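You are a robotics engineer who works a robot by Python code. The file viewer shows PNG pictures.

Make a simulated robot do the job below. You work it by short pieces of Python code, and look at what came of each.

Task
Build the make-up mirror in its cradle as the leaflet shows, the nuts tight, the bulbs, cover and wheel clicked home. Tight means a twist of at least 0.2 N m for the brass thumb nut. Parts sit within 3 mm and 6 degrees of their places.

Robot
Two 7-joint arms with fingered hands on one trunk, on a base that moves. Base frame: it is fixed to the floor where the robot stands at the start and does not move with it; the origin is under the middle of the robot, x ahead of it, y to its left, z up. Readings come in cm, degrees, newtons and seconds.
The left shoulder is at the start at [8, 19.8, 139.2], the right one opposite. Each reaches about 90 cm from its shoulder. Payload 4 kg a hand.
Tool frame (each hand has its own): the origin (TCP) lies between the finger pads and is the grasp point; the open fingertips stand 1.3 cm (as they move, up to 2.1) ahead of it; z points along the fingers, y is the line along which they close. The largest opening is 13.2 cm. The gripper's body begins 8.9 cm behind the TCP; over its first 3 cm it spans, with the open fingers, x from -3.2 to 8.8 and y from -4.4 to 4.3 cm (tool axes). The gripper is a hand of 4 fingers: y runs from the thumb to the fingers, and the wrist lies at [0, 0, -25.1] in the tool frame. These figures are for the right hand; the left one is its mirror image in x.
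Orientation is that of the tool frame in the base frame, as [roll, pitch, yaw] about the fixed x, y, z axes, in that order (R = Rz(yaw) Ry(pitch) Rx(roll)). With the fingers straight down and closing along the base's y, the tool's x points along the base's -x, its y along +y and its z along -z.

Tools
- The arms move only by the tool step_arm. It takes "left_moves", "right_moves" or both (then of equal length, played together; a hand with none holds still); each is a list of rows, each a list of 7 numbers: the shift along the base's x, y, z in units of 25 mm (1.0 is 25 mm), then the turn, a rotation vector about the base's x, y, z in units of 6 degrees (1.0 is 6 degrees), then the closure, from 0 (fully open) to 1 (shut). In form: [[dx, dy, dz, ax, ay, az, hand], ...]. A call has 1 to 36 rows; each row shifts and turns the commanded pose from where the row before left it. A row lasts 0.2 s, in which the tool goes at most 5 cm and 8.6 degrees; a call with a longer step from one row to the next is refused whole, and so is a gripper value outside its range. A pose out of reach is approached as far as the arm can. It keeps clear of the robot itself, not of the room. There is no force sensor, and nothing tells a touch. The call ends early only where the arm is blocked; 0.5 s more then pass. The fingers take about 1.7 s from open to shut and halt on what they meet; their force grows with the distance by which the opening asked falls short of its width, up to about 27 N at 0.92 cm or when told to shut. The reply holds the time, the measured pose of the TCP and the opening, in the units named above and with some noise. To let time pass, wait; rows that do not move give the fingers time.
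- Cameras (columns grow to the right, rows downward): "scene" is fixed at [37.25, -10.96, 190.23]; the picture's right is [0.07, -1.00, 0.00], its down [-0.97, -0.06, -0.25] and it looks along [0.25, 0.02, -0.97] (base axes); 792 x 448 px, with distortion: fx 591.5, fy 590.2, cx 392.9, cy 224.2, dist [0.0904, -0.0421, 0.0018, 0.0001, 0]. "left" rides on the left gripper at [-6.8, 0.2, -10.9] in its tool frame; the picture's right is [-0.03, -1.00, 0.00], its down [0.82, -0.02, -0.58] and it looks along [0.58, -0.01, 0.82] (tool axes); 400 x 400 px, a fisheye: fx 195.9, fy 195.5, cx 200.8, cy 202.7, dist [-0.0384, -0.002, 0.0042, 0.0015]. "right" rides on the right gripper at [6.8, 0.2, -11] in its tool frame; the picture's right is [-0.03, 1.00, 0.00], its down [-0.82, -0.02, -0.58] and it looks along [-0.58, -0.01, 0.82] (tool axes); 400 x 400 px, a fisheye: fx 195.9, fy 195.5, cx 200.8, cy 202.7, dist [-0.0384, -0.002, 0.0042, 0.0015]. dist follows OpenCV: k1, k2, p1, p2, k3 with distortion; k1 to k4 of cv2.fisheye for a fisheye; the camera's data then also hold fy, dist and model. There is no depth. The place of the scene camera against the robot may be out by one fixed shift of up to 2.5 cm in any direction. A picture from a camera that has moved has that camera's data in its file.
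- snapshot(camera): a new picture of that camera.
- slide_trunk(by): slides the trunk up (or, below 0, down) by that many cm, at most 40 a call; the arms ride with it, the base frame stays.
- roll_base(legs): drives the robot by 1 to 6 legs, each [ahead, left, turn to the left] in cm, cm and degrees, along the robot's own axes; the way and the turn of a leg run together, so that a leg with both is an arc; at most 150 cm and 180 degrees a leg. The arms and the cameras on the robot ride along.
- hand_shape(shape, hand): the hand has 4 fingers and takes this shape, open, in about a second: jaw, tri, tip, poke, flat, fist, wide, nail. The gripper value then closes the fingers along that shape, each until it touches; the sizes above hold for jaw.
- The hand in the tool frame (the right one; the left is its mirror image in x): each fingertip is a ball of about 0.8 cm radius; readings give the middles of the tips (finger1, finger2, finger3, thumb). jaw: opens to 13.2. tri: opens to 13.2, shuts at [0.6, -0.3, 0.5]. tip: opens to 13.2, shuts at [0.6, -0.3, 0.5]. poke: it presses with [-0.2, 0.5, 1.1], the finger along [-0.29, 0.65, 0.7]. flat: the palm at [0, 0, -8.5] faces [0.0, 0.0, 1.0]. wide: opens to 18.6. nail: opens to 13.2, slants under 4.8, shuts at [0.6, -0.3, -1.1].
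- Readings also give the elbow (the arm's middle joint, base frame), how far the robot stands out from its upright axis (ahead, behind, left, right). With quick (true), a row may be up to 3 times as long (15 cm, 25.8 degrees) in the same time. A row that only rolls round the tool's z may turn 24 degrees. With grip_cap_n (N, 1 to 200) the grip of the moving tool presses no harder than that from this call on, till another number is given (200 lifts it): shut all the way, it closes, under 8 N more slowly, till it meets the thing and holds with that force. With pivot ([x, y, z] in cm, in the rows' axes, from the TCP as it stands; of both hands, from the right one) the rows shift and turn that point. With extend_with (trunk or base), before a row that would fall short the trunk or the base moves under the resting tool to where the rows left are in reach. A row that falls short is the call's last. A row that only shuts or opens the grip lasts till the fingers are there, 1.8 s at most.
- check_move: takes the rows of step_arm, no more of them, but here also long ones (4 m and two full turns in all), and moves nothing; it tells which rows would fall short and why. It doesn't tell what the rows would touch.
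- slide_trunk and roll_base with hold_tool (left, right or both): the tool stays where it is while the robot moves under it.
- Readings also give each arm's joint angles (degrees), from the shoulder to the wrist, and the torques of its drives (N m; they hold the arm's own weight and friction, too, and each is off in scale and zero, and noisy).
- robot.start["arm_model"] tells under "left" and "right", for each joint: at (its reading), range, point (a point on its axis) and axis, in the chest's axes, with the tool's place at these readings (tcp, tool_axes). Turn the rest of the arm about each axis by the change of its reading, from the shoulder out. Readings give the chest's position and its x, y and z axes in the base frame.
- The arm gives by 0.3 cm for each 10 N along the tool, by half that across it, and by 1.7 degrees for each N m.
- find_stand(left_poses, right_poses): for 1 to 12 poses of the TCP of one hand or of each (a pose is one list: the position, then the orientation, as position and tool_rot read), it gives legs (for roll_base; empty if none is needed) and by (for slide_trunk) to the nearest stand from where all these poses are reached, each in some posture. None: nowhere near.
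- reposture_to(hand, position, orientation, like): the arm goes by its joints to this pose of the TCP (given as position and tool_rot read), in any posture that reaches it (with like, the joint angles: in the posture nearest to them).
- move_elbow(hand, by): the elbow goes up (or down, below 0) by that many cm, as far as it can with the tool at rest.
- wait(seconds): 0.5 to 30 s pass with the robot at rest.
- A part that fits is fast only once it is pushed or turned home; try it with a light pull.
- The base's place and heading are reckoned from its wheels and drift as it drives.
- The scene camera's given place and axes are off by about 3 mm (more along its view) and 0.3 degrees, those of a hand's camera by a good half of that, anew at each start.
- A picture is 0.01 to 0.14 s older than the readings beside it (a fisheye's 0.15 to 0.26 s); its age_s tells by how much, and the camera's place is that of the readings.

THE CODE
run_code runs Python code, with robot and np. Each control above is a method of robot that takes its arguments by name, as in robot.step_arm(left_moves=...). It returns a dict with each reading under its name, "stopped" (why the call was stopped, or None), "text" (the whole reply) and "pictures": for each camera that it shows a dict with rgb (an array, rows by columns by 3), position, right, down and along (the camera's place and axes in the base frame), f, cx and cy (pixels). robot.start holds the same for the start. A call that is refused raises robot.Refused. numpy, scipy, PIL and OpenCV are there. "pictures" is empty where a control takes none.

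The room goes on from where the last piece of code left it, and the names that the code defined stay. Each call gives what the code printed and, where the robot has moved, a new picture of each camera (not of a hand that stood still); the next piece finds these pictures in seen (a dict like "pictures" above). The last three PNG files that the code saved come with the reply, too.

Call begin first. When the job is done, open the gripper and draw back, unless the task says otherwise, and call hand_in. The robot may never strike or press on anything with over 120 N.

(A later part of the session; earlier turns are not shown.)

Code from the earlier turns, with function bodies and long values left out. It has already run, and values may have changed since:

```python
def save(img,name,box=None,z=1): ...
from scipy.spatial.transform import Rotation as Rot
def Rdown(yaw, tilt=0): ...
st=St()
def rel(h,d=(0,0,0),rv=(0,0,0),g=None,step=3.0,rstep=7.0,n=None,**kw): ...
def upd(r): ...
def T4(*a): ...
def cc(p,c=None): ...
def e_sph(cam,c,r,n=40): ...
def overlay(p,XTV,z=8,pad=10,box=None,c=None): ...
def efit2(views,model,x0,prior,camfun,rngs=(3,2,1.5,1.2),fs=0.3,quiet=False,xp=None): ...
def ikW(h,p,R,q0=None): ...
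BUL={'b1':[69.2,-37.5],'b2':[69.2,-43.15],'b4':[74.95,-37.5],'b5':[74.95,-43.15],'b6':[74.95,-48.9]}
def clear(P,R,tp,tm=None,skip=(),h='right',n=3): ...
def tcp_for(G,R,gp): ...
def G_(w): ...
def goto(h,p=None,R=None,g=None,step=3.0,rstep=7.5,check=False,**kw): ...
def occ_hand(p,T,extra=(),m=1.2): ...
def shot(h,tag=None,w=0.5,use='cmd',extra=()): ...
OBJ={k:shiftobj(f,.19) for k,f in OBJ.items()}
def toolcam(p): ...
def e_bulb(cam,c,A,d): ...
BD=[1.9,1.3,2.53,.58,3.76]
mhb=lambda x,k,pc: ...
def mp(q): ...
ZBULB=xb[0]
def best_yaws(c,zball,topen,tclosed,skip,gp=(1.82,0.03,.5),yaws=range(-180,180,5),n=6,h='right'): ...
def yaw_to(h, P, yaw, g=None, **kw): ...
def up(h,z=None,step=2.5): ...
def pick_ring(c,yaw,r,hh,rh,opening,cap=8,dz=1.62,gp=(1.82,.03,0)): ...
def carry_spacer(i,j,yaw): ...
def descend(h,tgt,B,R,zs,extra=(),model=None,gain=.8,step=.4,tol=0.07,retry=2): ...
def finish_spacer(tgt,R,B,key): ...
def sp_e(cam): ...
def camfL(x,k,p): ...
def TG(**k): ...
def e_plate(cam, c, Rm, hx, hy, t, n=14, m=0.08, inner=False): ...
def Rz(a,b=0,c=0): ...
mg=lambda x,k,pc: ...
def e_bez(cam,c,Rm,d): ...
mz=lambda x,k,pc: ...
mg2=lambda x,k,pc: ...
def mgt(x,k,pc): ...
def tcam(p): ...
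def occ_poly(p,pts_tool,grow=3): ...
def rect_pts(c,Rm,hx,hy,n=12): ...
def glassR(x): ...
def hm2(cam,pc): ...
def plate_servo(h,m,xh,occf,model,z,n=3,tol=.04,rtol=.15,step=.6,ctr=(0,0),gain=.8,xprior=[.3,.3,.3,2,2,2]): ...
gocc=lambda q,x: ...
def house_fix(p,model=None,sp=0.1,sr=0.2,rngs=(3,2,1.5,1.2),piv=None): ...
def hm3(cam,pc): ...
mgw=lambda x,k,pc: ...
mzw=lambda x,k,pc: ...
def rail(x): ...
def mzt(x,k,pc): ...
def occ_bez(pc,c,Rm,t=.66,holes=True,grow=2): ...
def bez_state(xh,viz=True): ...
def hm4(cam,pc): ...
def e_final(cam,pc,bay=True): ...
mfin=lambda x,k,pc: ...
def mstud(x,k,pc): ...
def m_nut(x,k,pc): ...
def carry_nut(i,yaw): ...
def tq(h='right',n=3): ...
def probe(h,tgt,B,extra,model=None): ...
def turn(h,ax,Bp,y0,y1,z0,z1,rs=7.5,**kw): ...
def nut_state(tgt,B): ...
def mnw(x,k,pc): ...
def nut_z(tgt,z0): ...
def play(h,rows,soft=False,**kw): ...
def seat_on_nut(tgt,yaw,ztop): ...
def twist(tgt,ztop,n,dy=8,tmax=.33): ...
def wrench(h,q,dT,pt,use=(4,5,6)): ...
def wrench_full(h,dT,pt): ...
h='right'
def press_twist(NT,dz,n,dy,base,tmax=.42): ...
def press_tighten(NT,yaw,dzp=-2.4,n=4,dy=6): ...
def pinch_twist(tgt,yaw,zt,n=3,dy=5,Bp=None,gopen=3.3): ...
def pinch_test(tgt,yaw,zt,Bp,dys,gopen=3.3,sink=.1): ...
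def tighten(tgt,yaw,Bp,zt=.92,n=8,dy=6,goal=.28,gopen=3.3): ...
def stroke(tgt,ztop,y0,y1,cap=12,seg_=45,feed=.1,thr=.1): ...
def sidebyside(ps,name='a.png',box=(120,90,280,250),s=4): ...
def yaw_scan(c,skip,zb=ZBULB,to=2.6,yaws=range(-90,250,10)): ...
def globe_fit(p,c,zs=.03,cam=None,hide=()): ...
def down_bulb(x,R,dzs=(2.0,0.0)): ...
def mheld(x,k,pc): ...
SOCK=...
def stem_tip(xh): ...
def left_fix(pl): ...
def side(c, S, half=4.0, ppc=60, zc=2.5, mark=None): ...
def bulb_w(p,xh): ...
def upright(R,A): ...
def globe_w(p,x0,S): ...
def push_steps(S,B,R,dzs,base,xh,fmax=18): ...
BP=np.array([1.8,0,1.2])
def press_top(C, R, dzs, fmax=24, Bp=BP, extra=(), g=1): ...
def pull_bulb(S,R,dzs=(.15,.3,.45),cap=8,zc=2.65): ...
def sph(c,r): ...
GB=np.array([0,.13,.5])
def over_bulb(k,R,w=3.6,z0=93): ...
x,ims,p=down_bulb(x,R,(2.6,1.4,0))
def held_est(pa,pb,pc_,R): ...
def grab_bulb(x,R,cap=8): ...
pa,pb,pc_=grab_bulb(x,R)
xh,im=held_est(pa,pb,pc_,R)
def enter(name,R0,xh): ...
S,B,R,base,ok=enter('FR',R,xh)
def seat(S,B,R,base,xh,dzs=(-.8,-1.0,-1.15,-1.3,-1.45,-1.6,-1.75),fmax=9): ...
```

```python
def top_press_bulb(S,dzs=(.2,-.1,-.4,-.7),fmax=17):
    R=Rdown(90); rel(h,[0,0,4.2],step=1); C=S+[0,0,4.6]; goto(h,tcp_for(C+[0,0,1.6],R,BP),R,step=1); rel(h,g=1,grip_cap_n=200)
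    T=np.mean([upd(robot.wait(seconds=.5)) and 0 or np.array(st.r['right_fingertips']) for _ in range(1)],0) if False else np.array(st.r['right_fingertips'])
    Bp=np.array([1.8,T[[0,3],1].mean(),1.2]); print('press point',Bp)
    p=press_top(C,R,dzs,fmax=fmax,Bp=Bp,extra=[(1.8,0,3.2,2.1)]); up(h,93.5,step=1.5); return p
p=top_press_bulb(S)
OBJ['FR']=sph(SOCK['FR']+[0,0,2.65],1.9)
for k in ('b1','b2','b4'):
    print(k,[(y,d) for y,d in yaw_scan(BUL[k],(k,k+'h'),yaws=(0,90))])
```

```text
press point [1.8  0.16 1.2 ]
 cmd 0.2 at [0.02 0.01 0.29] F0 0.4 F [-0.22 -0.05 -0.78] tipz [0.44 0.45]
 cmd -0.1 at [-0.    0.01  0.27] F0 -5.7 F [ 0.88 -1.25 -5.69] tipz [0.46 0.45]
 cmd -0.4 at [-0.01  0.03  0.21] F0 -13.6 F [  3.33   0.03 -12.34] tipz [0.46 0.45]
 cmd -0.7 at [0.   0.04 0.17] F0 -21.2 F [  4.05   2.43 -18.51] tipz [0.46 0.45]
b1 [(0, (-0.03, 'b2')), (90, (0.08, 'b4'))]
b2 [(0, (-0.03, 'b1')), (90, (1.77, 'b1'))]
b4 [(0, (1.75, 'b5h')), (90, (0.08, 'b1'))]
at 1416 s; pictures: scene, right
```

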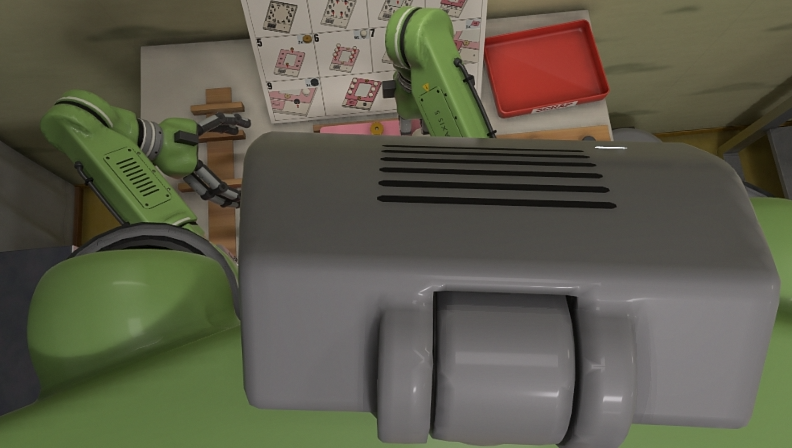

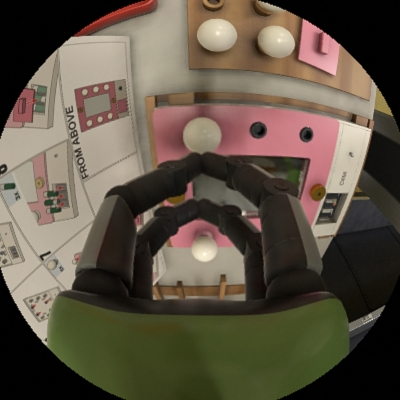

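```python
def grab_bulb(x,R,cap=8,w=1.0):
    goto(h,tcp_for(x,R,GB),R,step=.3); pa=shot(h)
    rel(h,g=G_(w),grip_cap_n=cap); pb=shot(h,w=.7); print(pb['tips'][:,1])
    assert pb['tips'][0,1]-pb['tips'][3,1]>2.55 
    rel(h,[0,0,2.4],step=.6); up(h,93.5,step=1.5); pc_=shot(h); print(pc_['tips'][:,1])
    return pa,pb,pc_
R=Rdown(90)
x,im,p=over_bulb('b2',R); x,ims,p=down_bulb(x,R,(2.4,1.2,0))
pa,pb,pc_=grab_bulb(x,R); xh,im=held_est(pa,pb,pc_,R); save(im,'a.png'); OBJ.pop('b2')
```

```text
globe [ 69.22 -42.69  84.62] d [-0.06  0.18  0.05] med 0.17 n 44 dev [ 0.01 -0.3  -0.01 -0.28  0.31 -0.12] [5.6, -27.3, 44.8, 88.1, 130.0, 134.2, -56.0]
 dz 2.4 globe [ 69.23 -42.71  84.63] d [ 0.01 -0.02  0.01] med 0.14 n 44 dev [ 0.1  -0.22 -0.07 -0.22  0.22 -0.18]
 dz 1.2 globe [ 69.2  -42.72  84.62] d [-0.03 -0.01  0.  ] med 0.13 n 45 dev [ 0.02 -0.22  0.06 -0.25  0.29 -0.09]
 dz 0 globe [ 69.17 -42.75  84.63] d [-0.03 -0.03  0.01] med 0.20 n 41 dev [ 0.02 -0.19 -0.   -0.24  0.32 -0.17]
[ 1.58  1.65 -1.4  -1.3 ]
[ 1.58  1.65 -1.4  -1.3 ]
globe open [-0.02  0.15  0.43] shut [-0.05  0.13  0.42]
prior tilt [np.float64(0.005564659902583753), np.float64(0.002796221567684628)] held [-0.05  0.12  0.41 -0.02  0.02] med 0.17
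at 1429 s; pictures: scene, right, a.png
```

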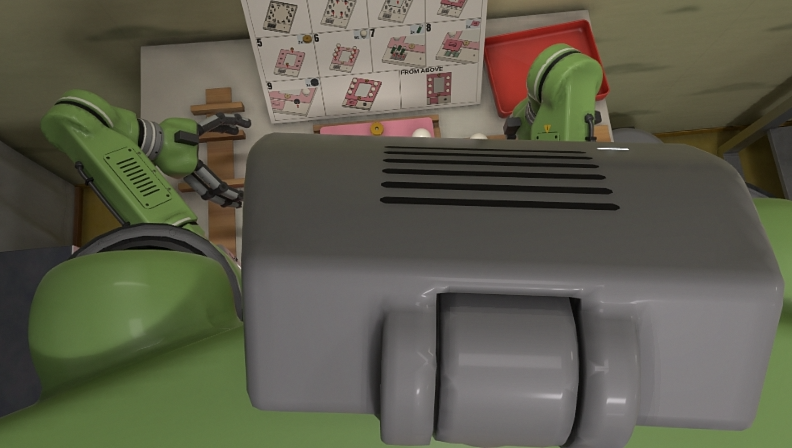

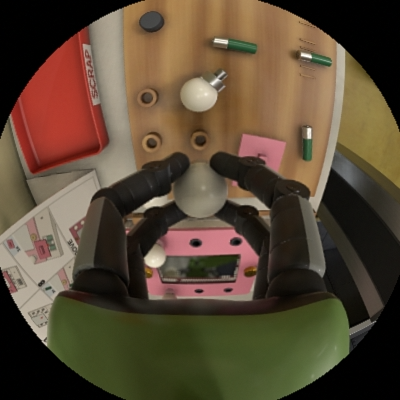

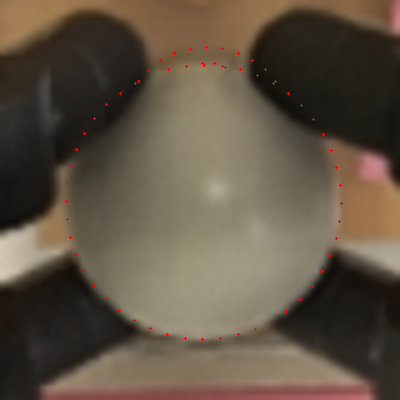

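```python
xh[3:]=[-.005,.008]
S,B,R,base,ok=enter('ML',R,xh); print(ok)
if ok:
    held,g=seat(S,B,R,base,xh,dzs=(-.85,-1.15,-1.4,-1.6,-1.75))
```

```text
clear [(0.25, 'FL'), (3.5, 'board'), (7.01, 'nutA')]
 dz 1.5 err [ 0.18 -0.15  0.1 ] med 0.21
 dz 1.5 err [-0.01  0.07  0.12] med 0.19
 dz 0.7 err [-0.03  0.1   0.04] med 0.20
 dz 0.7 err [ 0.03 -0.    0.09] med 0.20
 dz 0.3 err [-0.01 -0.01  0.  ] med 0.21
left fix [ 0.03  0.14 -0.09 -0.14 -0.07 -0.03] med 0.19 n 297
0 tip [-0.03  0.01  0.03] F [-0.12 -0.02  0.04]
-0.2 tip [-0.05  0.01 -0.15] F [-0.11  0.08 -0.19]
-0.5 tip [ 0.01  0.03 -0.47] F [-0.15 -1.02  0.47]
True
-0.85 tip [-0.14  0.04 -0.76] F0 -1.0 F [-0.74 -0.47  0.25] tips [ 0.94  1.2  -1.14 -0.96]
-1.15 tip [-0.01  0.05 -1.15] F0 -0.5 F [-0.05 -0.1   0.21] tips [ 0.91  1.2  -1.14 -0.96]
-1.4 tip [-0.04  0.07 -1.21] F0 -4.3 F [ 0.23  0.37 -2.94] tips [ 0.91  1.2  -1.14 -0.96]
-1.6 tip [-0.03  0.08 -1.33] F0 -6.8 F [ 0.54 -0.46 -5.33] tips [ 0.91  1.2  -0.98 -0.93]
-1.75 tip [-0.09 -0.06 -1.84] F0 -0.7 F [-0.58  0.15  0.35] tips [ 1.1   1.33 -1.1  -0.96]
pull -1.74 tip [-0.1  -0.07 -1.85] F [-0.34  0.72 -0.46]
pull -1.59 tip [-0.09 -0.08 -1.76] F [0.48 0.89 0.79]
pull -1.44 tip [-0.11 -0.04 -1.68] F [0.   1.39 4.73]
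globe [-0.03  0.04  2.73] held True
at 1461 s; pictures: scene, right, a.png
```

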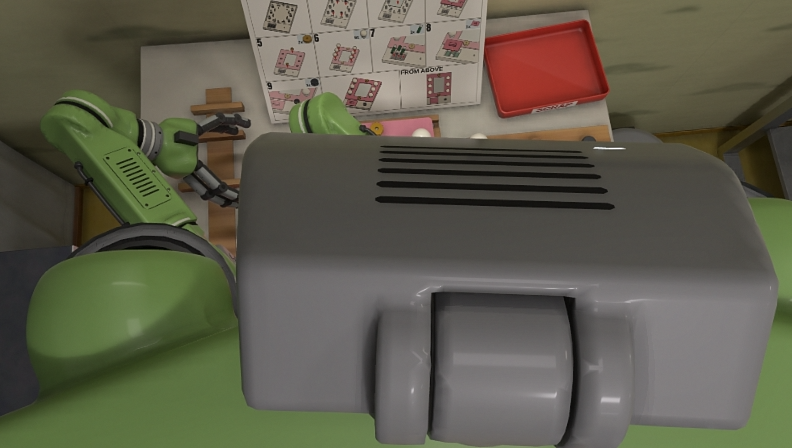

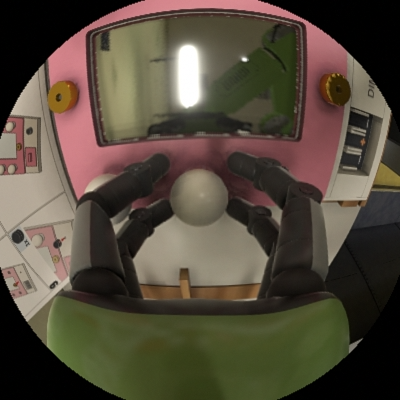

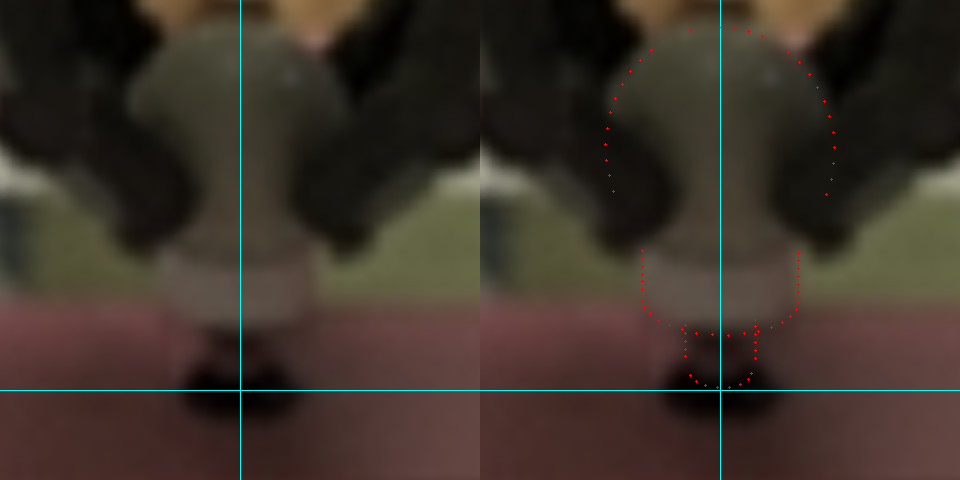

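```python
p=top_press_bulb(S)
OBJ['ML']=sph(SOCK['ML']+[0,0,2.65],1.9); st.free=['NL']
R=Rot.from_euler('y',-7,degrees=True)*Rdown(90); c=np.array([*BUL['b1'],ZBULB]); P=tcp_for(c,R,GB)
print(clear(P,R,2.55,skip=('b1',)),clear(P+[0,0,1],R,2.55,skip=('b1',))[:1]); print(goto(h,[P[0],P[1],93],R,check=True)[:100])
x,im,p=over_bulb('b1',R); x,ims,p=down_bulb(x,R,(2.6,1.3,0)); save(np.hstack(ims),'a.png')
```

```text
press point [1.8 0.1 1.2]
 cmd 0.2 at [-0.04  0.02  0.35] F0 -4.3 F [ 0.54  0.54 -4.15] tipz [0.47 0.44]
 cmd -0.1 at [-0.05  0.04  0.3 ] F0 -11.4 F [  2.69   2.94 -10.75] tipz [0.47 0.44]
 cmd -0.4 at [-0.04  0.04  0.3 ] F0 -17.5 F [  5.07   4.42 -15.24] tipz [0.47 0.44]
 cmd -0.7 at [-0.02  0.07  0.26] F0 -22.8 F [  4.33   6.06 -22.12] tipz [0.47 0.45]
[(0.46, 'b4'), (1.16, 'b1h'), (2.13, 'b4h')] [(1.06, 'b4')]
every row is in reach
right fingertips at the last pose, as now bent (base frame): [[74.1, -27.6, 92
globe [ 69.38 -37.23  84.56] d [ 0.07 -0.16 -0.01] med 0.19 n 38 dev [-0.09  0.14  0.19 -0.34  0.18  0.06] [-6.4, -28.7, 36.2, 100.0, 135.0, 125.3, -38.6]
 dz 2.6 globe [ 69.18 -37.18  84.55] d [-0.19  0.05 -0.01] med 0.18 n 39 dev [ 0.08  0.07 -0.01 -0.26  0.22  0.19]
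 dz 1.3 globe [ 69.21 -37.22  84.56] d [ 0.03 -0.04 -0.  ] med 0.16 n 43 dev [-0.02  0.05  0.06 -0.28  0.2   0.21]
 dz 0 globe [ 69.22 -37.11  84.59] d [0.01 0.12 0.03] med 0.29 n 40 dev [ 0.05  0.11 -0.09 -0.26  0.17  0.15]
at 1487 s; pictures: scene, right, a.png
```

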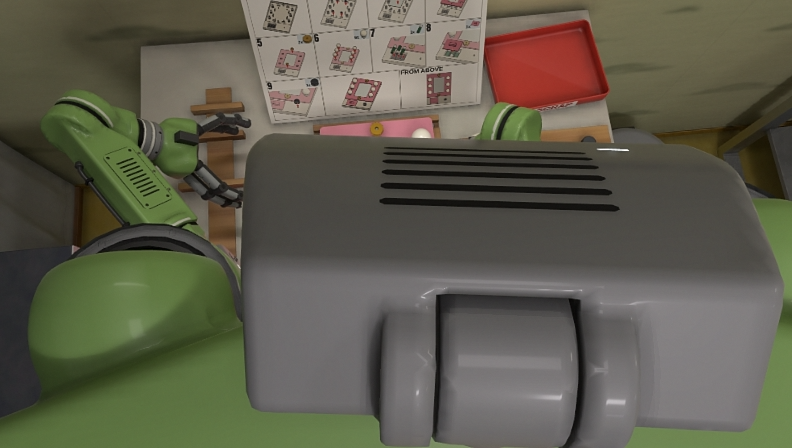

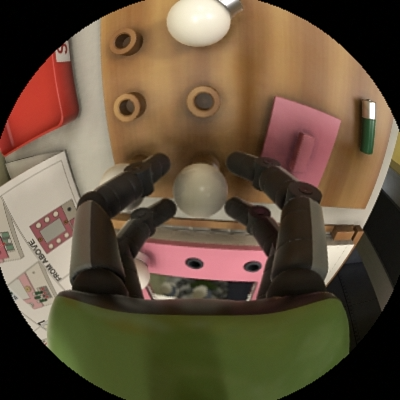

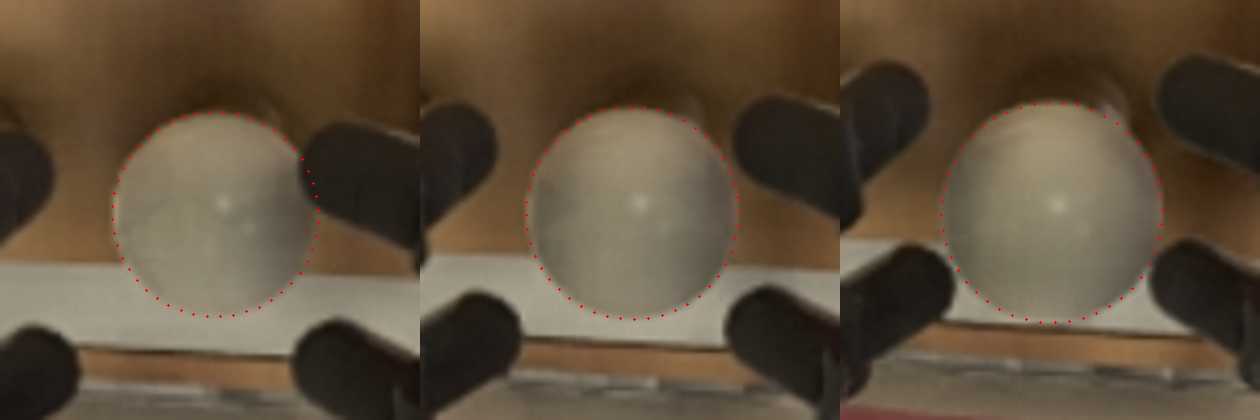

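```python
def held_est(pa,pb,pc_,R):
    A0=R.inv().apply([0,0,-1.])
    def gl(p):
        q=toolcam(p); q['occ']=occ_hand(p,p['tips'],(),m=1.0)
        m=lambda x,k,pc: e_sph(pc['position'],x[:3],1.9,48)
        return efit2([q],m,[0,.13,.42],[.3,.3,.03],lambda x,k,p:p,rngs=(4,2.5,1.5,1.2),quiet=True)
    ga,gb=gl(pa),gl(pb); print('globe open',ga,'shut',gb)
    d=gb-ga; a0=np.array([A0[0]/A0[2]-d[0]/4.5,A0[1]/A0[2]-d[1]/4.5])
    q=toolcam(pc_); q['occ']=occ_hand(pc_,pc_['tips'],(),m=1.0)
    x=efit2([q],mheld,[*gb,*a0],[.1,.1,.04,.02,.02],lambda x,k,p:p,rngs=(2.5,1.5,1.2),quiet=True); print('prior tilt',a0,'held',x,'med %.2f'%st.med)
    im=overlay(q,mheld(x,0,q),z=400,box=(160,150,240,230)); bad=np.abs(x[3:]-a0).max()>.06; x[3:]=(x[3:]+a0)/2
    return x,im,bad
pa,pb,pc_=grab_bulb(x,R); xh,im,bad=held_est(pa,pb,pc_,R); save(im,'b.png'); OBJ.pop('b1')
if not bad:
    S,B,R,base,ok=enter('MR',R,xh); print(ok)
    if ok: held,g=seat(S,B,R,base,xh,dzs=(-.85,-1.15,-1.35,-1.5),fmax=6)
```

```text
[ 1.47  1.55 -1.49 -1.54]
[ 1.47  1.55 -1.49 -1.54]
globe open [0.1  0.1  0.46] shut [0.04 0.03 0.4 ]
prior tilt [0.01 0.14] held [ 0.    0.02  0.43 -0.03  0.16] med 0.32
clear [(0.79, 'FR'), (3.5, 'board'), (6.62, 'nutA')]
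 dz 1.5 err [-0.15  0.18  0.01] med 0.21
 dz 1.5 err [0.03 0.01 0.02] med 0.24
 dz 0.7 err [-0.   -0.07  0.04] med 0.22
 dz 0.7 err [ 0.07  0.06 -0.  ] med 0.17
 dz 0.3 err [-0.02 -0.03 -0.03] med 0.19
left fix [-0.04  0.1  -0.03 -0.05 -0.05  0.05] med 0.23 n 333
0 tip [-0.03 -0.05  0.01] F [-0.09 -0.26  0.02]
-0.2 tip [-0.07  0.02 -0.2 ] F [ 0.65 -0.22 -1.07]
-0.5 tip [-0.02  0.04 -0.3 ] F [ 2.17 -0.57 -3.82]
False
at 1506 s; pictures: scene, right, b.png, a.png
```

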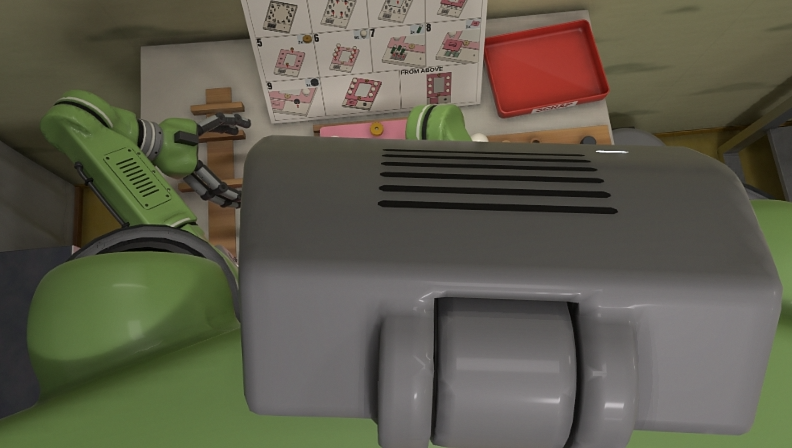

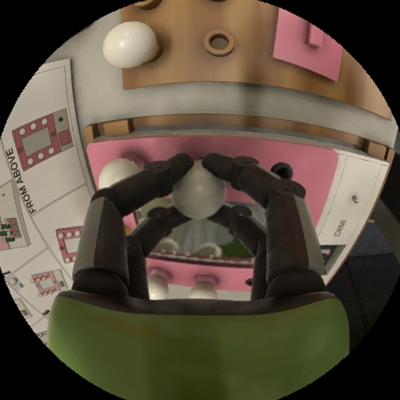

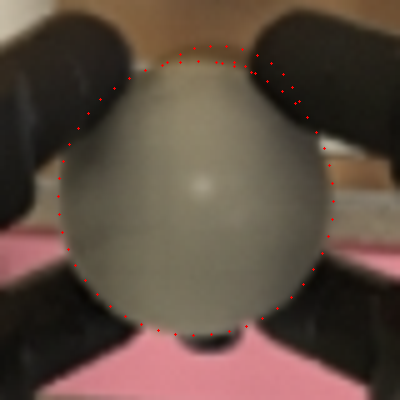

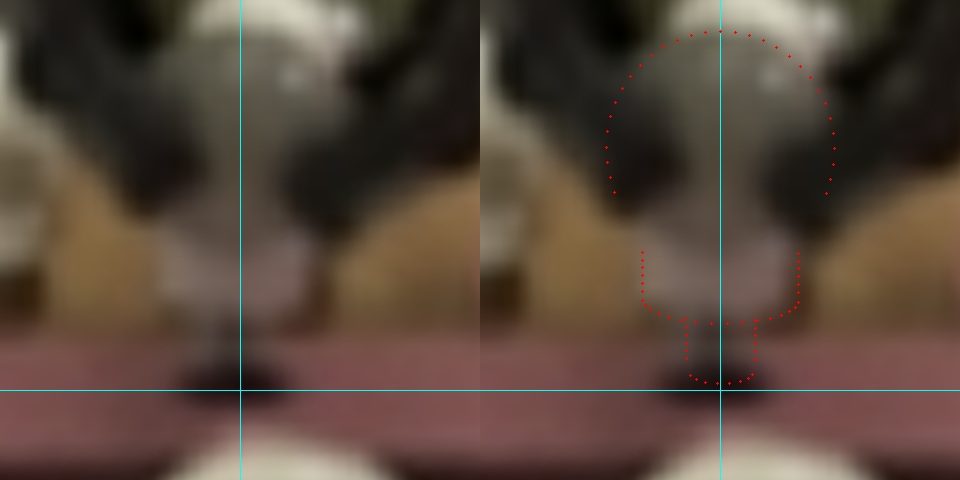

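```python
def retry(S,B,R,xh,off):
    ex=[(*xh[:3],2.1)]; B=B-R.inv().apply(off)
    goto(h,tcp_for(S+[0,0,.3],R,B),R,step=.3); ims,e=descend(h,S,B,R,[.3],extra=ex,tol=.05,retry=2)
    pl=shot('left'); cl=left_fix(pl); c_,A_=bulb_w(ims[-1],xh)
    save(np.hstack([side(cl,S),side(cl,S,mark=e_bulb(cl['position'],c_,A_,BD))]),'a.png')
    base=tq(h,2); ok=True
    for dz in (0,-.25,-.5):
        goto(h,tcp_for(S+[0,0,dz],R,B),R,step=.3); p,e,c=probe(h,S,B,ex); F=wrench_full(h,tq(h,1)-base,S); print(dz,'tip',e,'F',F[:3])
        if e[2]-dz>.2 or F[2]<-2.5: ok=False; break
    return B,base,ok
B,base,ok=retry(S,B,R,xh,np.array([-.12,0,0])); print(ok)
if ok: held,g=seat(S,B,R,base,xh,dzs=(-.85,-1.15,-1.35,-1.5),fmax=6)
```

```text
dz 0.3 err [-0.05  0.04  0.07] med 0.18
 dz 0.3 err [ 0.02 -0.01  0.01] med 0.21
left fix [-0.09  0.05 -0.02  0.07 -0.13  0.07] med 0.25 n 329
0 tip [0.01 0.07 0.02] F [ 0.03 -0.07 -0.01]
-0.25 tip [-0.02  0.04 -0.21] F [ 0.43  0.33 -0.71]
-0.5 tip [-0.07  0.09 -0.48] F [ 0.21 -0.06  0.03]
True
-0.85 tip [-0.23  0.04 -0.85] F0 -2.3 F [-0.09 -0.19 -0.55] tips [ 0.86  0.76 -0.96 -0.96]
-1.15 tip [-0.11 -0.01 -1.11] F0 -0.5 F [-0.33 -0.56  0.79] tips [ 0.98  0.9  -1.   -1.15]
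-1.35 tip [-0.01  0.08 -1.23] F0 -3.7 F [-0.99 -2.32 -3.38] tips [ 0.88  0.9  -1.1  -1.18]
-1.5 tip [ 0.01  0.08 -1.31] F0 -2.9 F [-0.87 -1.38 -3.87] tips [ 0.98  0.89 -1.03 -1.05]
pull -1.21 tip [-0.02  0.08 -1.32] F [-1.51 -1.37  3.21]
pull -1.06 tip [-0.03  0.06 -1.1 ] F [-0.3  -1.05  1.23]
pull -0.91 tip [-0.02  0.06 -1.03] F [-0.39 -1.11  2.87]
globe [-0.03  0.    2.79] held False
at 1528 s; pictures: scene, right, a.png
```

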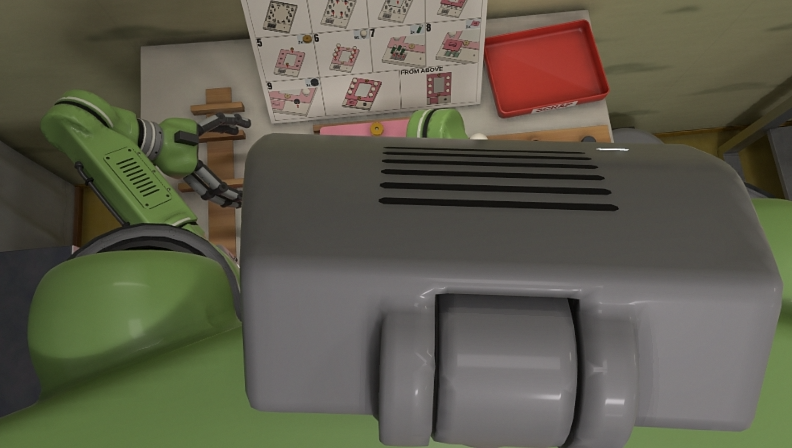

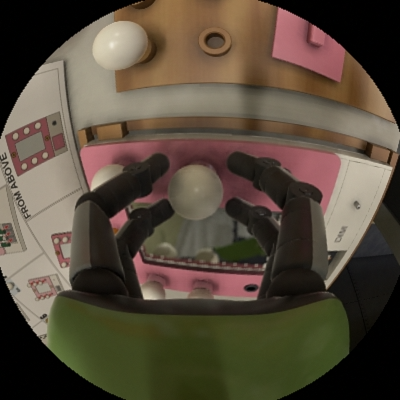

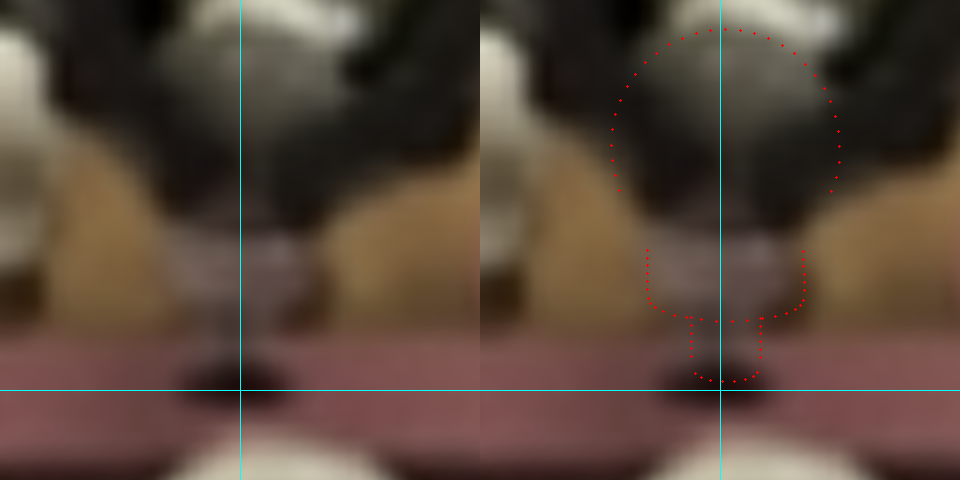

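```python
p=top_press_bulb(S)
R=Rot.from_euler('y',-5,degrees=True)*Rdown(90)
Fs=pull_bulb(S,R); up(h,93.5,step=1.2)
OBJ['MR']=sph(SOCK['MR']+[0,0,2.65],1.9)
```

```text
press point [ 1.8  -0.14  1.2 ]
 cmd 0.2 at [-0.03  0.15  0.28] F0 -3.0 F [-0.62 -0.59 -1.1 ] tipz [0.45 0.44]
 cmd -0.1 at [0.01 0.17 0.24] F0 -8.2 F [ 4.53  0.92 -9.7 ] tipz [0.36 0.44]
 cmd -0.4 at [-0.02  0.14  0.2 ] F0 -13.3 F [  4.95  -0.52 -12.79] tipz [0.36 0.44]
 cmd -0.7 at [-0.02  0.14  0.21] F0 -22.6 F [  6.08   0.31 -20.01] tipz [0.36 0.44]
before: globe [-0.06  0.01  2.8 ] e [0.07 0.06 0.1 ]
 pull 0.15 at [-0.05  0.07  0.05] F [-0.69  0.26  3.66] tips [ 1.48  1.61 -1.38 -1.37]
 pull 0.3 at [-0.05  0.06  0.06] F [-1.77 -0.1   4.89] tips [ 1.48  1.61 -1.55 -1.37]
after: globe [-0.05  0.01  2.78]
at 1561 s; pictures: scene, right
```

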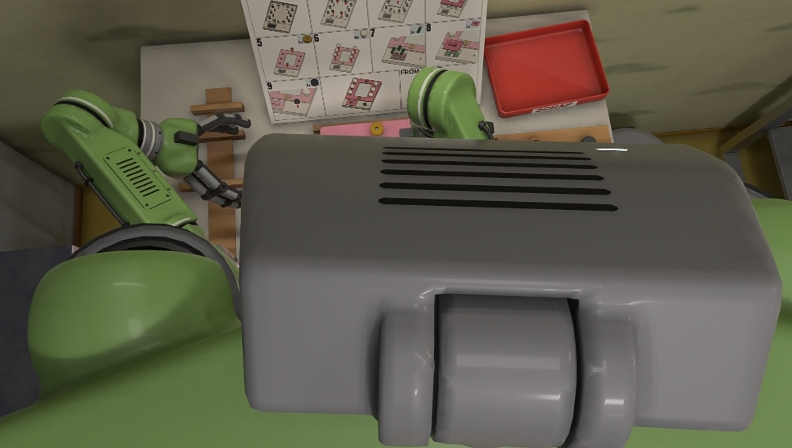

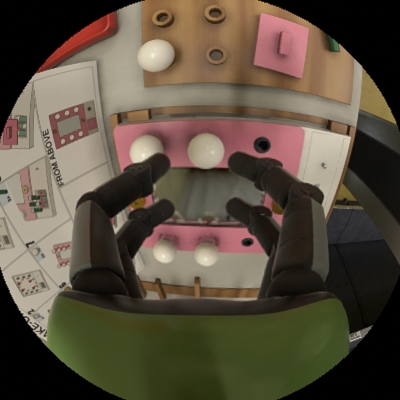

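```python
R=Rot.from_euler('y',-4,degrees=True)*Rdown(90)
GB=np.array([0,.08,.5])
x,im,p=over_bulb('b4',R); x,ims,p=down_bulb(x,R,(2.4,1.2,0))
pa,pb,pc_=grab_bulb(x,R); xh,im,bad=held_est(pa,pb,pc_,R); save(im,'b.png'); OBJ.pop('b4')
if not bad:
    S,B,R,base,ok=enter('NL',R,xh); print(ok,st.r['right_joint angles'])
    if ok: held,g=seat(S,B,R,base,xh,dzs=(-.85,-1.15,-1.35,-1.5),fmax=6)
```

```text
globe [ 75.27 -37.24  84.56] d [-0.05 -0.15 -0.01] med 0.21 n 39 dev [-0.06  0.14  0.12 -0.1   0.02  0.27] [-5.1, -15.3, 36.0, 86.4, 133.0, 129.2, -42.3]
 dz 2.4 globe [ 75.15 -37.24  84.53] d [-0.12  0.01 -0.03] med 0.26 n 40 dev [ 0.07  0.1   0.23 -0.17 -0.09  0.23]
 dz 1.2 globe [ 75.12 -37.12  84.52] d [-0.04  0.12 -0.04] med 0.27 n 44 dev [ 0.1  -0.09  0.19 -0.19 -0.13  0.14]
 dz 0 globe [ 75.16 -37.08  84.54] d [ 0.05  0.04 -0.02] med 0.29 n 41 dev [ 0.13 -0.09  0.14 -0.21  0.14  0.1 ]
[ 1.53  1.39 -1.62 -1.58]
[ 1.53  1.53 -1.52 -1.48]
globe open [0.02 0.03 0.5 ] shut [0.03 0.05 0.42]
prior tilt [-0.    0.06] held [ 0.03 -0.03  0.46 -0.01  0.06] med 0.18
clear [(0.53, 'ML'), (3.5, 'board'), (4.53, 'nutA')]
 dz 1.5 err [-0.07  0.03  0.18] med 0.24
 dz 1.5 err [ 0.01 -0.06  0.22] med 0.24
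 dz 0.7 err [-0.    0.01  0.16] med 0.23
 dz 0.3 err [ 0.01 -0.03  0.21] med 0.26
left fix [-0.08  0.13 -0.1  -0.25 -0.12  0.09] med 0.24 n 291
0 tip [ 0.06 -0.03  0.18] F [-0.3  -0.59  0.37]
-0.2 tip [ 0.04 -0.03  0.03] F [-0.09 -0.1  -0.09]
False [-52.4, -4.4, 23.8, 84.7, 131.1, 128.0, 5.2]
at 1588 s; pictures: scene, right, b.png, a.png
```

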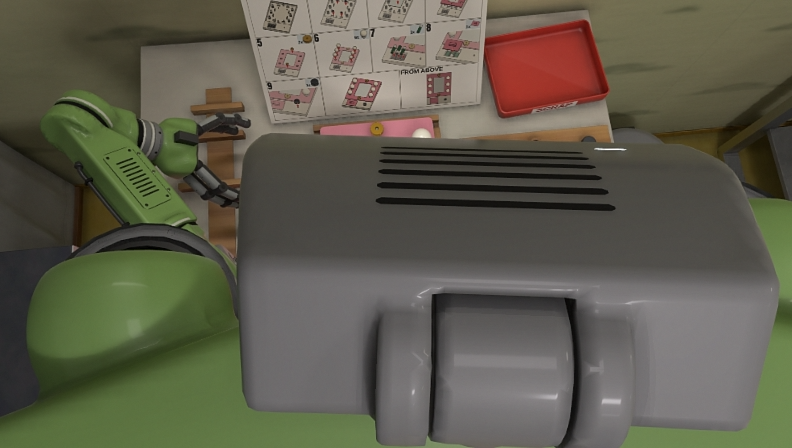

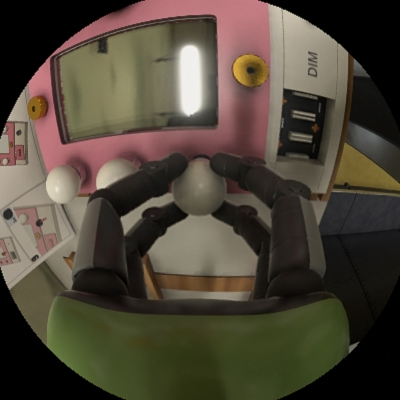

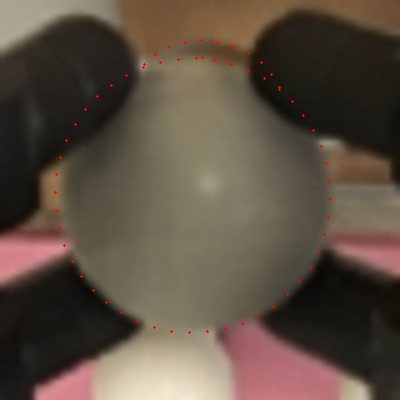

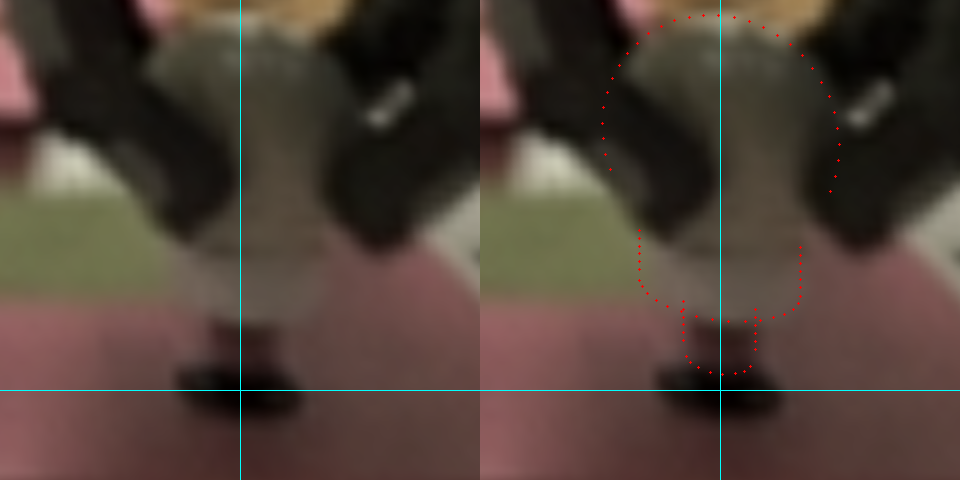

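```python
P_,R_=st.cmd[h]; st.cmd[h]=(P_+[0,0,.2],R_)
B,base,ok=retry(S,B,R,xh,np.array([.03,0,0])); print(ok)
if ok:
    held,g=seat(S,B,R,base,xh,dzs=(-.85,-1.15,-1.35,-1.5),fmax=6)
    p=top_press_bulb(S)
    R=Rot.from_euler('y',-5,degrees=True)*Rdown(90)
    Fs=pull_bulb(S,R); up(h,93.5,step=1.2)
    OBJ['NL']=sph(SOCK['NL']+[0,0,2.65],1.9); st.free=['NR']
```

```text
dz 0.3 err [-0.07 -0.01  0.03] med 0.23
 dz 0.3 err [-0.07  0.08 -0.05] med 0.22
 dz 0.3 err [-0.   -0.04 -0.02] med 0.25
left fix [-0.05  0.11 -0.06 -0.12 -0.13  0.01] med 0.22 n 274
0 tip [ 0.05 -0.05 -0.06] F [-0.2  -0.01  0.16]
-0.25 tip [ 0.09 -0.06 -0.29] F [ 0.21 -0.06  0.03]
-0.5 tip [ 0.11 -0.16 -0.56] F [ 0.36 -0.23 -0.22]
True
-0.85 tip [ 0.09 -0.1  -0.9 ] F0 -1.6 F [-0.21 -0.15 -1.3 ] tips [ 1.2   1.21 -1.24 -1.23]
-1.15 tip [ 0.08 -0.05 -1.16] F0 -2.3 F [-0.29  0.05 -2.39] tips [ 1.26  1.21 -1.24 -1.23]
-1.35 tip [ 0.16 -0.06 -1.4 ] F0 -1.9 F [-0.02  0.38 -2.28] tips [ 1.26  1.21 -1.24 -1.23]
-1.5 tip [ 0.14 -0.06 -1.55] F0 -1.2 F [-0.23 -0.05 -0.77] tips [ 1.26  1.21 -1.24 -1.23]
pull -1.45 tip [ 0.11 -0.07 -1.52] F [-0.07  0.1  -0.36]
pull -1.30 tip [ 0.21 -0.1  -1.38] F [-0.01  0.41 -0.54]
pull -1.15 tip [ 0.16 -0.03 -1.22] F [-0.22 -0.27  0.06]
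globe [ 0.06 -0.09  2.75] held False
press point [1.8  0.06 1.2 ]
 cmd 0.2 at [-0.01  0.04  0.33] F0 1.2 F [ 0.32 -0.15 -1.95] tipz [0.54 0.49]
 cmd -0.1 at [-0.01  0.05  0.31] F0 -7.3 F [ 1.63  2.03 -6.85] tipz [0.54 0.42]
 cmd -0.4 at [-0.02  0.06  0.3 ] F0 -15.4 F [  4.49   5.55 -17.01] tipz [0.54 0.46]
before: globe [ 0.04 -0.1   2.79] e [-0.01  0.05  0.02]
 pull 0.15 at [-0.07  0.06 -0.04] F [ 0.31 -1.25  2.55] tips [ 1.54  1.27 -1.38 -1.5 ]
 pull 0.3 at [-0.08  0.04  0.01] F [ 0.17 -3.39  4.59] tips [ 1.54  1.27 -1.38 -1.5 ]
after: globe [ 0.04 -0.1   2.77]
at 1640 s; pictures: scene, right, a.png
```

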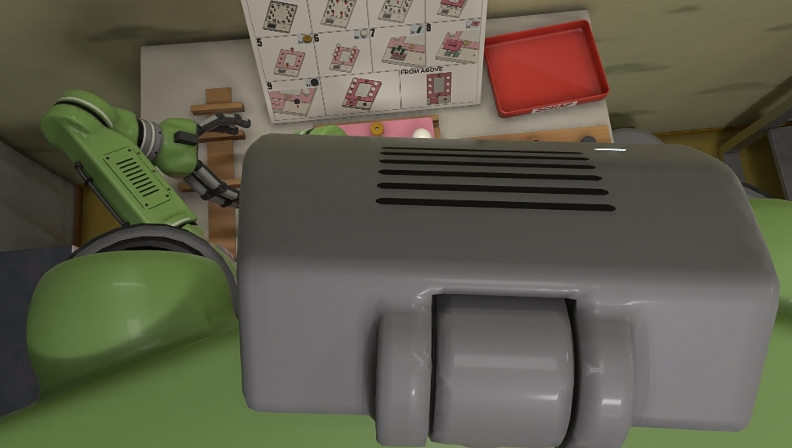

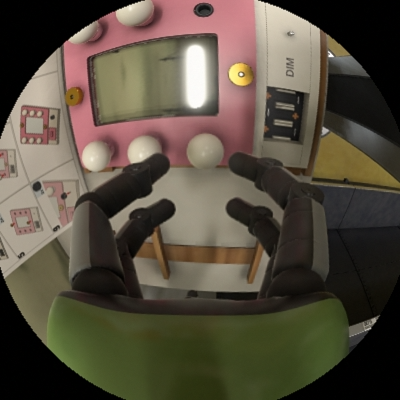

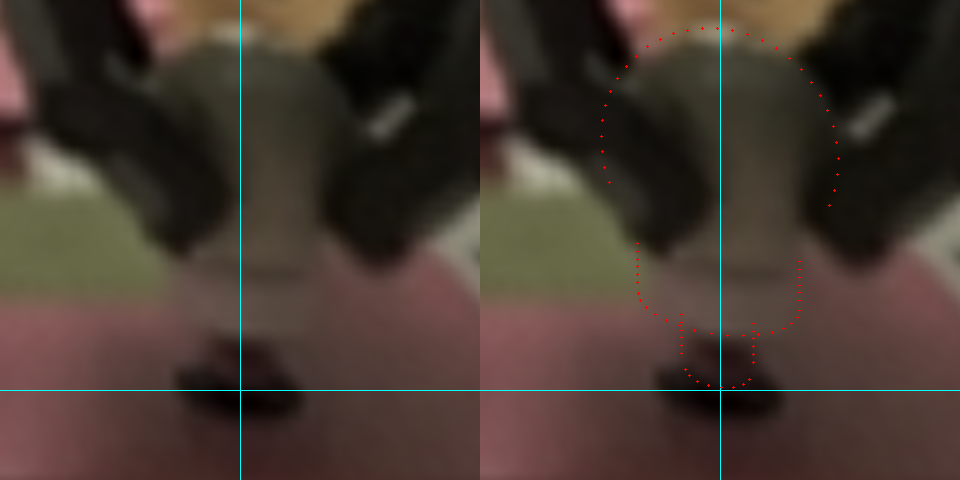

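```python
rel(h,[2,0,0]); goto(h,[69.5,-47,93.5],Rdown(90),g=G_(4.0)); yaw_to(h,[70.5,-47.5,91],45)
p=shot(h); q=mp(p); q['occ']=p['occ']
xb=efit2([q],mhb,[69.24,-48.71,83.7,-135,0],[.3,.3,.05,15,10],lambda x,k,p:cc(p),rngs=(5,3,2,1.5,1.2)); print(xb,st.sd,p['dev'])
save(overlay(q,mhb(xb,0,cc(q)),z=600,pad=15),'a.png')
Rp=Rdown(45,-45); G=xb[:3]
for d in (6,3,0): 
    P=tcp_for(G,Rp,GB)-Rp.apply([0,0,d]); print(d,clear(P,Rp,2.6,skip=('b3','b3s')),clear(P,Rp,1.5,skip=('b3','b3s')),goto(h,P,Rp,check=True)[:150])
```

```text
fit n 92 med|r| 0.15
[  69.24  -48.62   83.66 -134.69   -8.43] [0.01 0.01 0.03 0.22 0.44] [ 0.02 -0.14  0.15 -0.08  0.52  0.18]
6 [(2.62, 'b2h'), (2.63, 'b6h'), (3.31, 'b5h')] [(2.92, 'b2h'), (2.97, 'b6h'), (2.99, 'b5h')] every row is in reach
right fingertips at the last pose, as now bent (base frame): [[75.5, -33.3, 89.3], [77.0, -31.2, 86.7], [81.5, -34.5, 86.7], [80
3 [(0.46, 'b2h'), (0.53, 'b6h'), (3.15, 'b3h')] [(0.87, 'b2h'), (0.96, 'b6h'), (2.72, 'b3h')] every row is in reach
right fingertips at the last pose, as now bent (base frame): [[74.2, -35.1, 87.2], [75.7, -33.0, 84.6], [80.2, -36.3, 84.6], [78
0 [(-0.27, 'b2h'), (-0.23, 'b6h'), (0.97, 'b3h')] [(-0.32, 'b2h'), (-0.25, 'b6h'), (0.09, 'b3h')] every row is in reach
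right fingertips at the last pose, as now bent (base frame): [[73.0, -36.7, 85.0], [74.5, -34.7, 82.5], [79.0, -38.0, 82.4], [77
at 1646 s; pictures: scene, right, a.png
```

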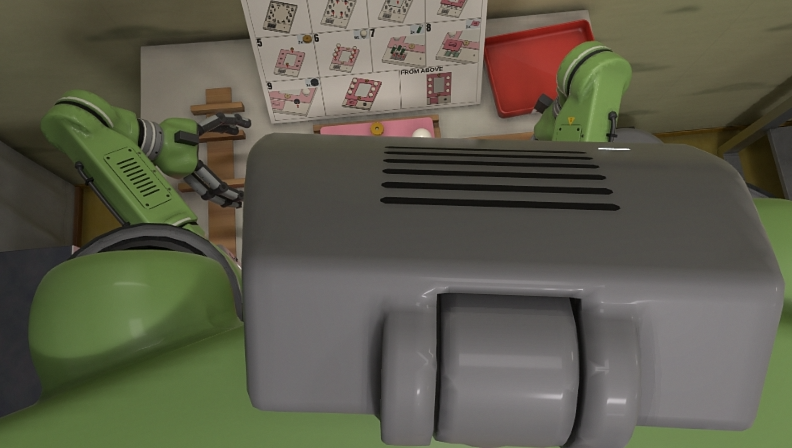

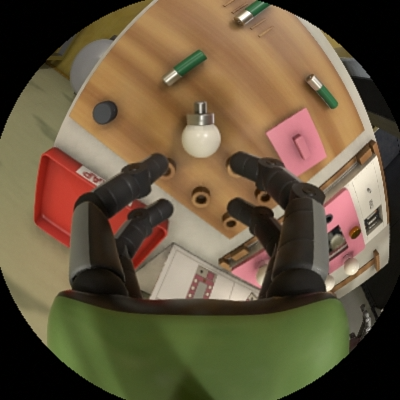

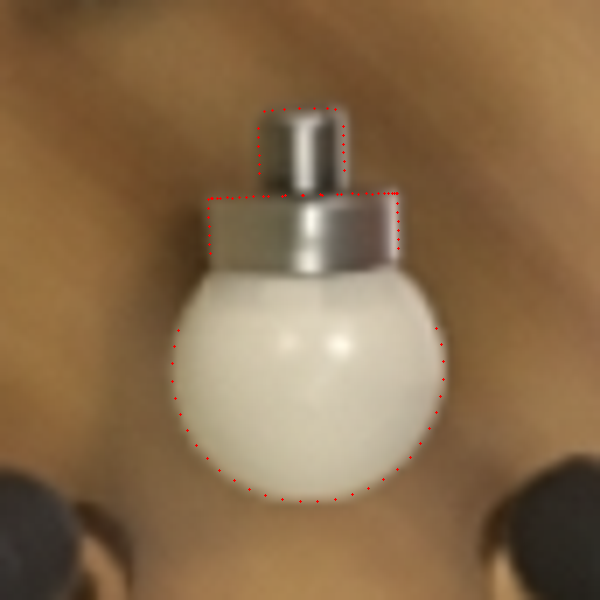

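```python
for t in (30,33,36,39):
    Rp=Rdown(45,-t); o=[]
    for d in (2,1,0):
        P=tcp_for(G,Rp,GB)-Rp.apply([0,0,d]); o.append((clear(P,Rp,2.55,skip=('b3','b3s'))[0],clear(P,Rp,1.5,skip=('b3','b3s'))[0]))
    print(t,o)
S=SOCK['NR']
for yaw in (60,75,90,105):
  for t in (48,52):
    Ri=Rdown(yaw,t); P=tcp_for(S+[0,0,2.7],Ri,GB); print(yaw,t,clear(P,Ri,2.6),clear(P,Ri,1.2)[:2],np.round(ikW(h,P,Ri)[0] if isinstance(ikW(h,P,Ri),tuple) else ikW(h,P,Ri),0))
```

```text
30 [((0.69, 'b2h'), (1.1, 'b2h')), ((0.24, 'b2h'), (0.54, 'b2h')), ((0.02, 'b2h'), (0.12, 'b2h'))]
33 [((0.56, 'b2h'), (0.96, 'b2h')), ((0.14, 'b2h'), (0.41, 'b2h')), ((-0.06, 'b2h'), (0.03, 'b2h'))]
36 [((0.43, 'b2h'), (0.8, 'b2h')), ((0.03, 'b2h'), (0.29, 'b2h')), ((-0.12, 'b2h'), (-0.05, 'b2h'))]
39 [((0.29, 'b2h'), (0.64, 'b2h')), ((-0.09, 'b2h'), (0.16, 'b2h')), ((-0.18, 'b2h'), (-0.1, 'b2h'))]
60 48 [(0.76, 'bezel'), (1.14, 'MR'), (2.06, 'deck')] [(0.76, 'bezel'), (1.84, 'MR')] [ 39. -18. -11. 126. 164. 150. -65.]
60 52 [(0.68, 'bezel'), (1.25, 'MR'), (1.95, 'deck')] [(0.68, 'bezel'), (1.96, 'MR')] [ 66. -30. -12. 122. 164. 152. -94.]
75 48 [(0.68, 'MR'), (0.76, 'bezel'), (2.1, 'deck')] [(0.76, 'bezel'), (1.43, 'MR')] [ 23.  -9. -12. 120. 164. 148. -61.]
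75 52 [(0.68, 'bezel'), (0.76, 'MR'), (1.98, 'deck')] [(0.68, 'bezel'), (1.49, 'MR')] [ 31. -10. -12. 117. 164. 154. -73.]
90 48 [(0.37, 'MR'), (0.76, 'bezel'), (2.26, 'deck')] [(0.76, 'bezel'), (1.26, 'MR')] [ 16.  -4. -12. 112. 164. 149. -68.]
90 52 [(0.37, 'MR'), (0.68, 'bezel'), (2.14, 'deck')] [(0.68, 'bezel'), (1.26, 'MR')] [ 20.  -3. -12. 109. 164. 153. -75.]
105 48 [(-0.87, 'MR'), (0.76, 'bezel'), (2.6, 'deck')] [(0.08, 'MR'), (0.76, 'bezel')] [ 10.   1. -12. 104. 164. 148. -76.]
105 52 [(-0.87, 'MR'), (0.68, 'bezel'), (2.07, 'b1h')] [(0.06, 'MR'), (0.68, 'bezel')] [ 12.   2. -12. 100. 164. 152. -81.]
at 1646 s; pictures: none, as the robot has not moved
```

```python
def cylo(c,r,ztop):
    c=np.array(c[:2],float)
    def f(X):
        a=np.linalg.norm(X[:,:2]-c,axis=1)-r; b=X[:,2]-ztop
        return np.where((a<0)&(b<0),np.maximum(a,b),np.hypot(np.maximum(a,0),np.maximum(b,0)))
    return f
for k,c in BUL.items(): OBJ[k+'h']=cylo(c,1.2,81.97)
for t in (36,40,44):
    Rp=Rdown(45,-t); o=[]
    for d in (1,0):
        P=tcp_for(G,Rp,GB)-Rp.apply([0,0,d]); o.append((clear(P,Rp,2.55,skip=('b3','b3s'))[0],clear(P,Rp,1.5,skip=('b3','b3s'))[0]))
    print(t,o,np.round(ikW(h,P,Rp)[0],0))
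for k in ('b6','b5'):
  for yaw in (90,120,150,180):
    t=44; Ri=Rdown(yaw,t); P=tcp_for([*BUL[k],84.6],Ri,GB); print(k,yaw,t,clear(P,Ri,2.6,skip=('b3','b3s')),np.round(ikW(h,P,Ri)[0],0),ikW(h,P,Ri)[1:])
```

```text
36 [((1.16, 'b2h'), (1.1, 'b3h')), ((0.84, 'b2h'), (0.28, 'b3h'))] [ -3.   0.  28.  58.  95. 148. -17.]
40 [((1.04, 'b2h'), (1.0, 'b3h')), ((0.77, 'b2h'), (0.19, 'b3h'))] [ -4.   3.  27.  53.  91. 149. -17.]
44 [((0.91, 'b2h'), (0.9, 'b3h')), ((0.68, 'b2h'), (0.11, 'b3h'))] [ -6.   7.  25.  48.  88. 151. -16.]
b6 90 44 [(1.34, 'b6h'), (1.86, 'b3h'), (3.5, 'board')] [ 35.  14.  16.  52. 164. 138. -85.] (np.float64(0.00011386673834717798),)
b6 120 44 [(1.34, 'b6h'), (3.37, 'b3h'), (3.5, 'board')] [  27.   37.    5.   29.  149.  140. -112.] (np.float64(0.0002737973123983397),)
b6 150 44 [(1.34, 'b6h'), (3.07, 'b5h'), (3.47, 'wheel')] [  18.   56.  -12.   19.  139.  133. -128.] (np.float64(1.2099206904581807),)
b6 180 44 [(1.34, 'b6h'), (1.7, 'b5h'), (3.5, 'board')] [   9.   57.  -12.   19.  124.  133. -148.] (np.float64(1.2941711767099922),)
b5 90 44 [(1.34, 'b5h'), (1.94, 'b2h'), (2.67, 'b3h')] [ 29.  21. -12.  80. 164. 141. -78.] (np.float64(0.7895305301310894),)
b5 120 44 [(1.34, 'b5h'), (2.01, 'b6h'), (2.68, 'b3h')] [  21.   25.   14.   37.  150.  144. -107.] (np.float64(0.00015424079415957657),)
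b5 150 44 [(1.24, 'b6h'), (1.34, 'b5h'), (3.06, 'b4h')] [  12.   56.  -12.   19.  144.  132. -123.] (np.float64(0.20248776536897933),)
b5 180 44 [(-1.07, 'leaflet'), (1.34, 'b5h'), (1.69, 'b4h')] [   3.   56.  -12.   19.  128.  134. -143.] (np.float64(0.8997036128665437),)
at 1646 s; pictures: none, as the robot has not moved
```

```python
Rp=Rdown(45,-40); ax=Rp.apply([0,0,1.])
P=tcp_for(G,Rp,GB); goto(h,P-ax*6+[0,0,2],Rp,g=G_(3.7),step=2,rstep=5)
ims=[]; xb_=xb.copy()
for d in (5,2.8,1.3,0):
    goto(h,tcp_for(xb_[:3],Rp,GB)-ax*d,Rp,step=.8); p=shot(h)
    xn=efit2([p],mhb,xb_,[.3,.3,.06,3,3],lambda x,k,p:cc(p),rngs=(4,2.5,1.5,1.2),quiet=True); print(d,xn,'med %.2f n %d'%(st.med,st.n),p['dev'][:3])
    ims.append(overlay(p,mhb(xn,0,cc(p)),z=400,box=(150,130,250,230)))
    if np.linalg.norm(xn[:3]-xb_[:3])>.5: break
    xb_=xn
save(np.hstack(ims),'a.png'); print(st.r['right_joint angles'])
```

```text
5 [  69.21  -48.67   83.63 -134.37   -4.59] med 0.23 n 74 [-0.   -0.08  0.05]
2.8 [  69.23  -48.56   83.72 -134.61   -3.93] med 0.15 n 68 [-0.11 -0.29 -0.03]
1.3 [  69.22  -48.5    83.73 -134.49   -5.12] med 0.20 n 69 [-0.07 -0.3   0.04]
0 [  69.24  -48.55   83.71 -134.37   -5.47] med 0.17 n 68 [-0.05 -0.25  0.02]
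[-4.1, 1.7, 33.4, 44.1, 98.5, 140.9, -8.1]
at 1654 s; pictures: scene, right, a.png
```

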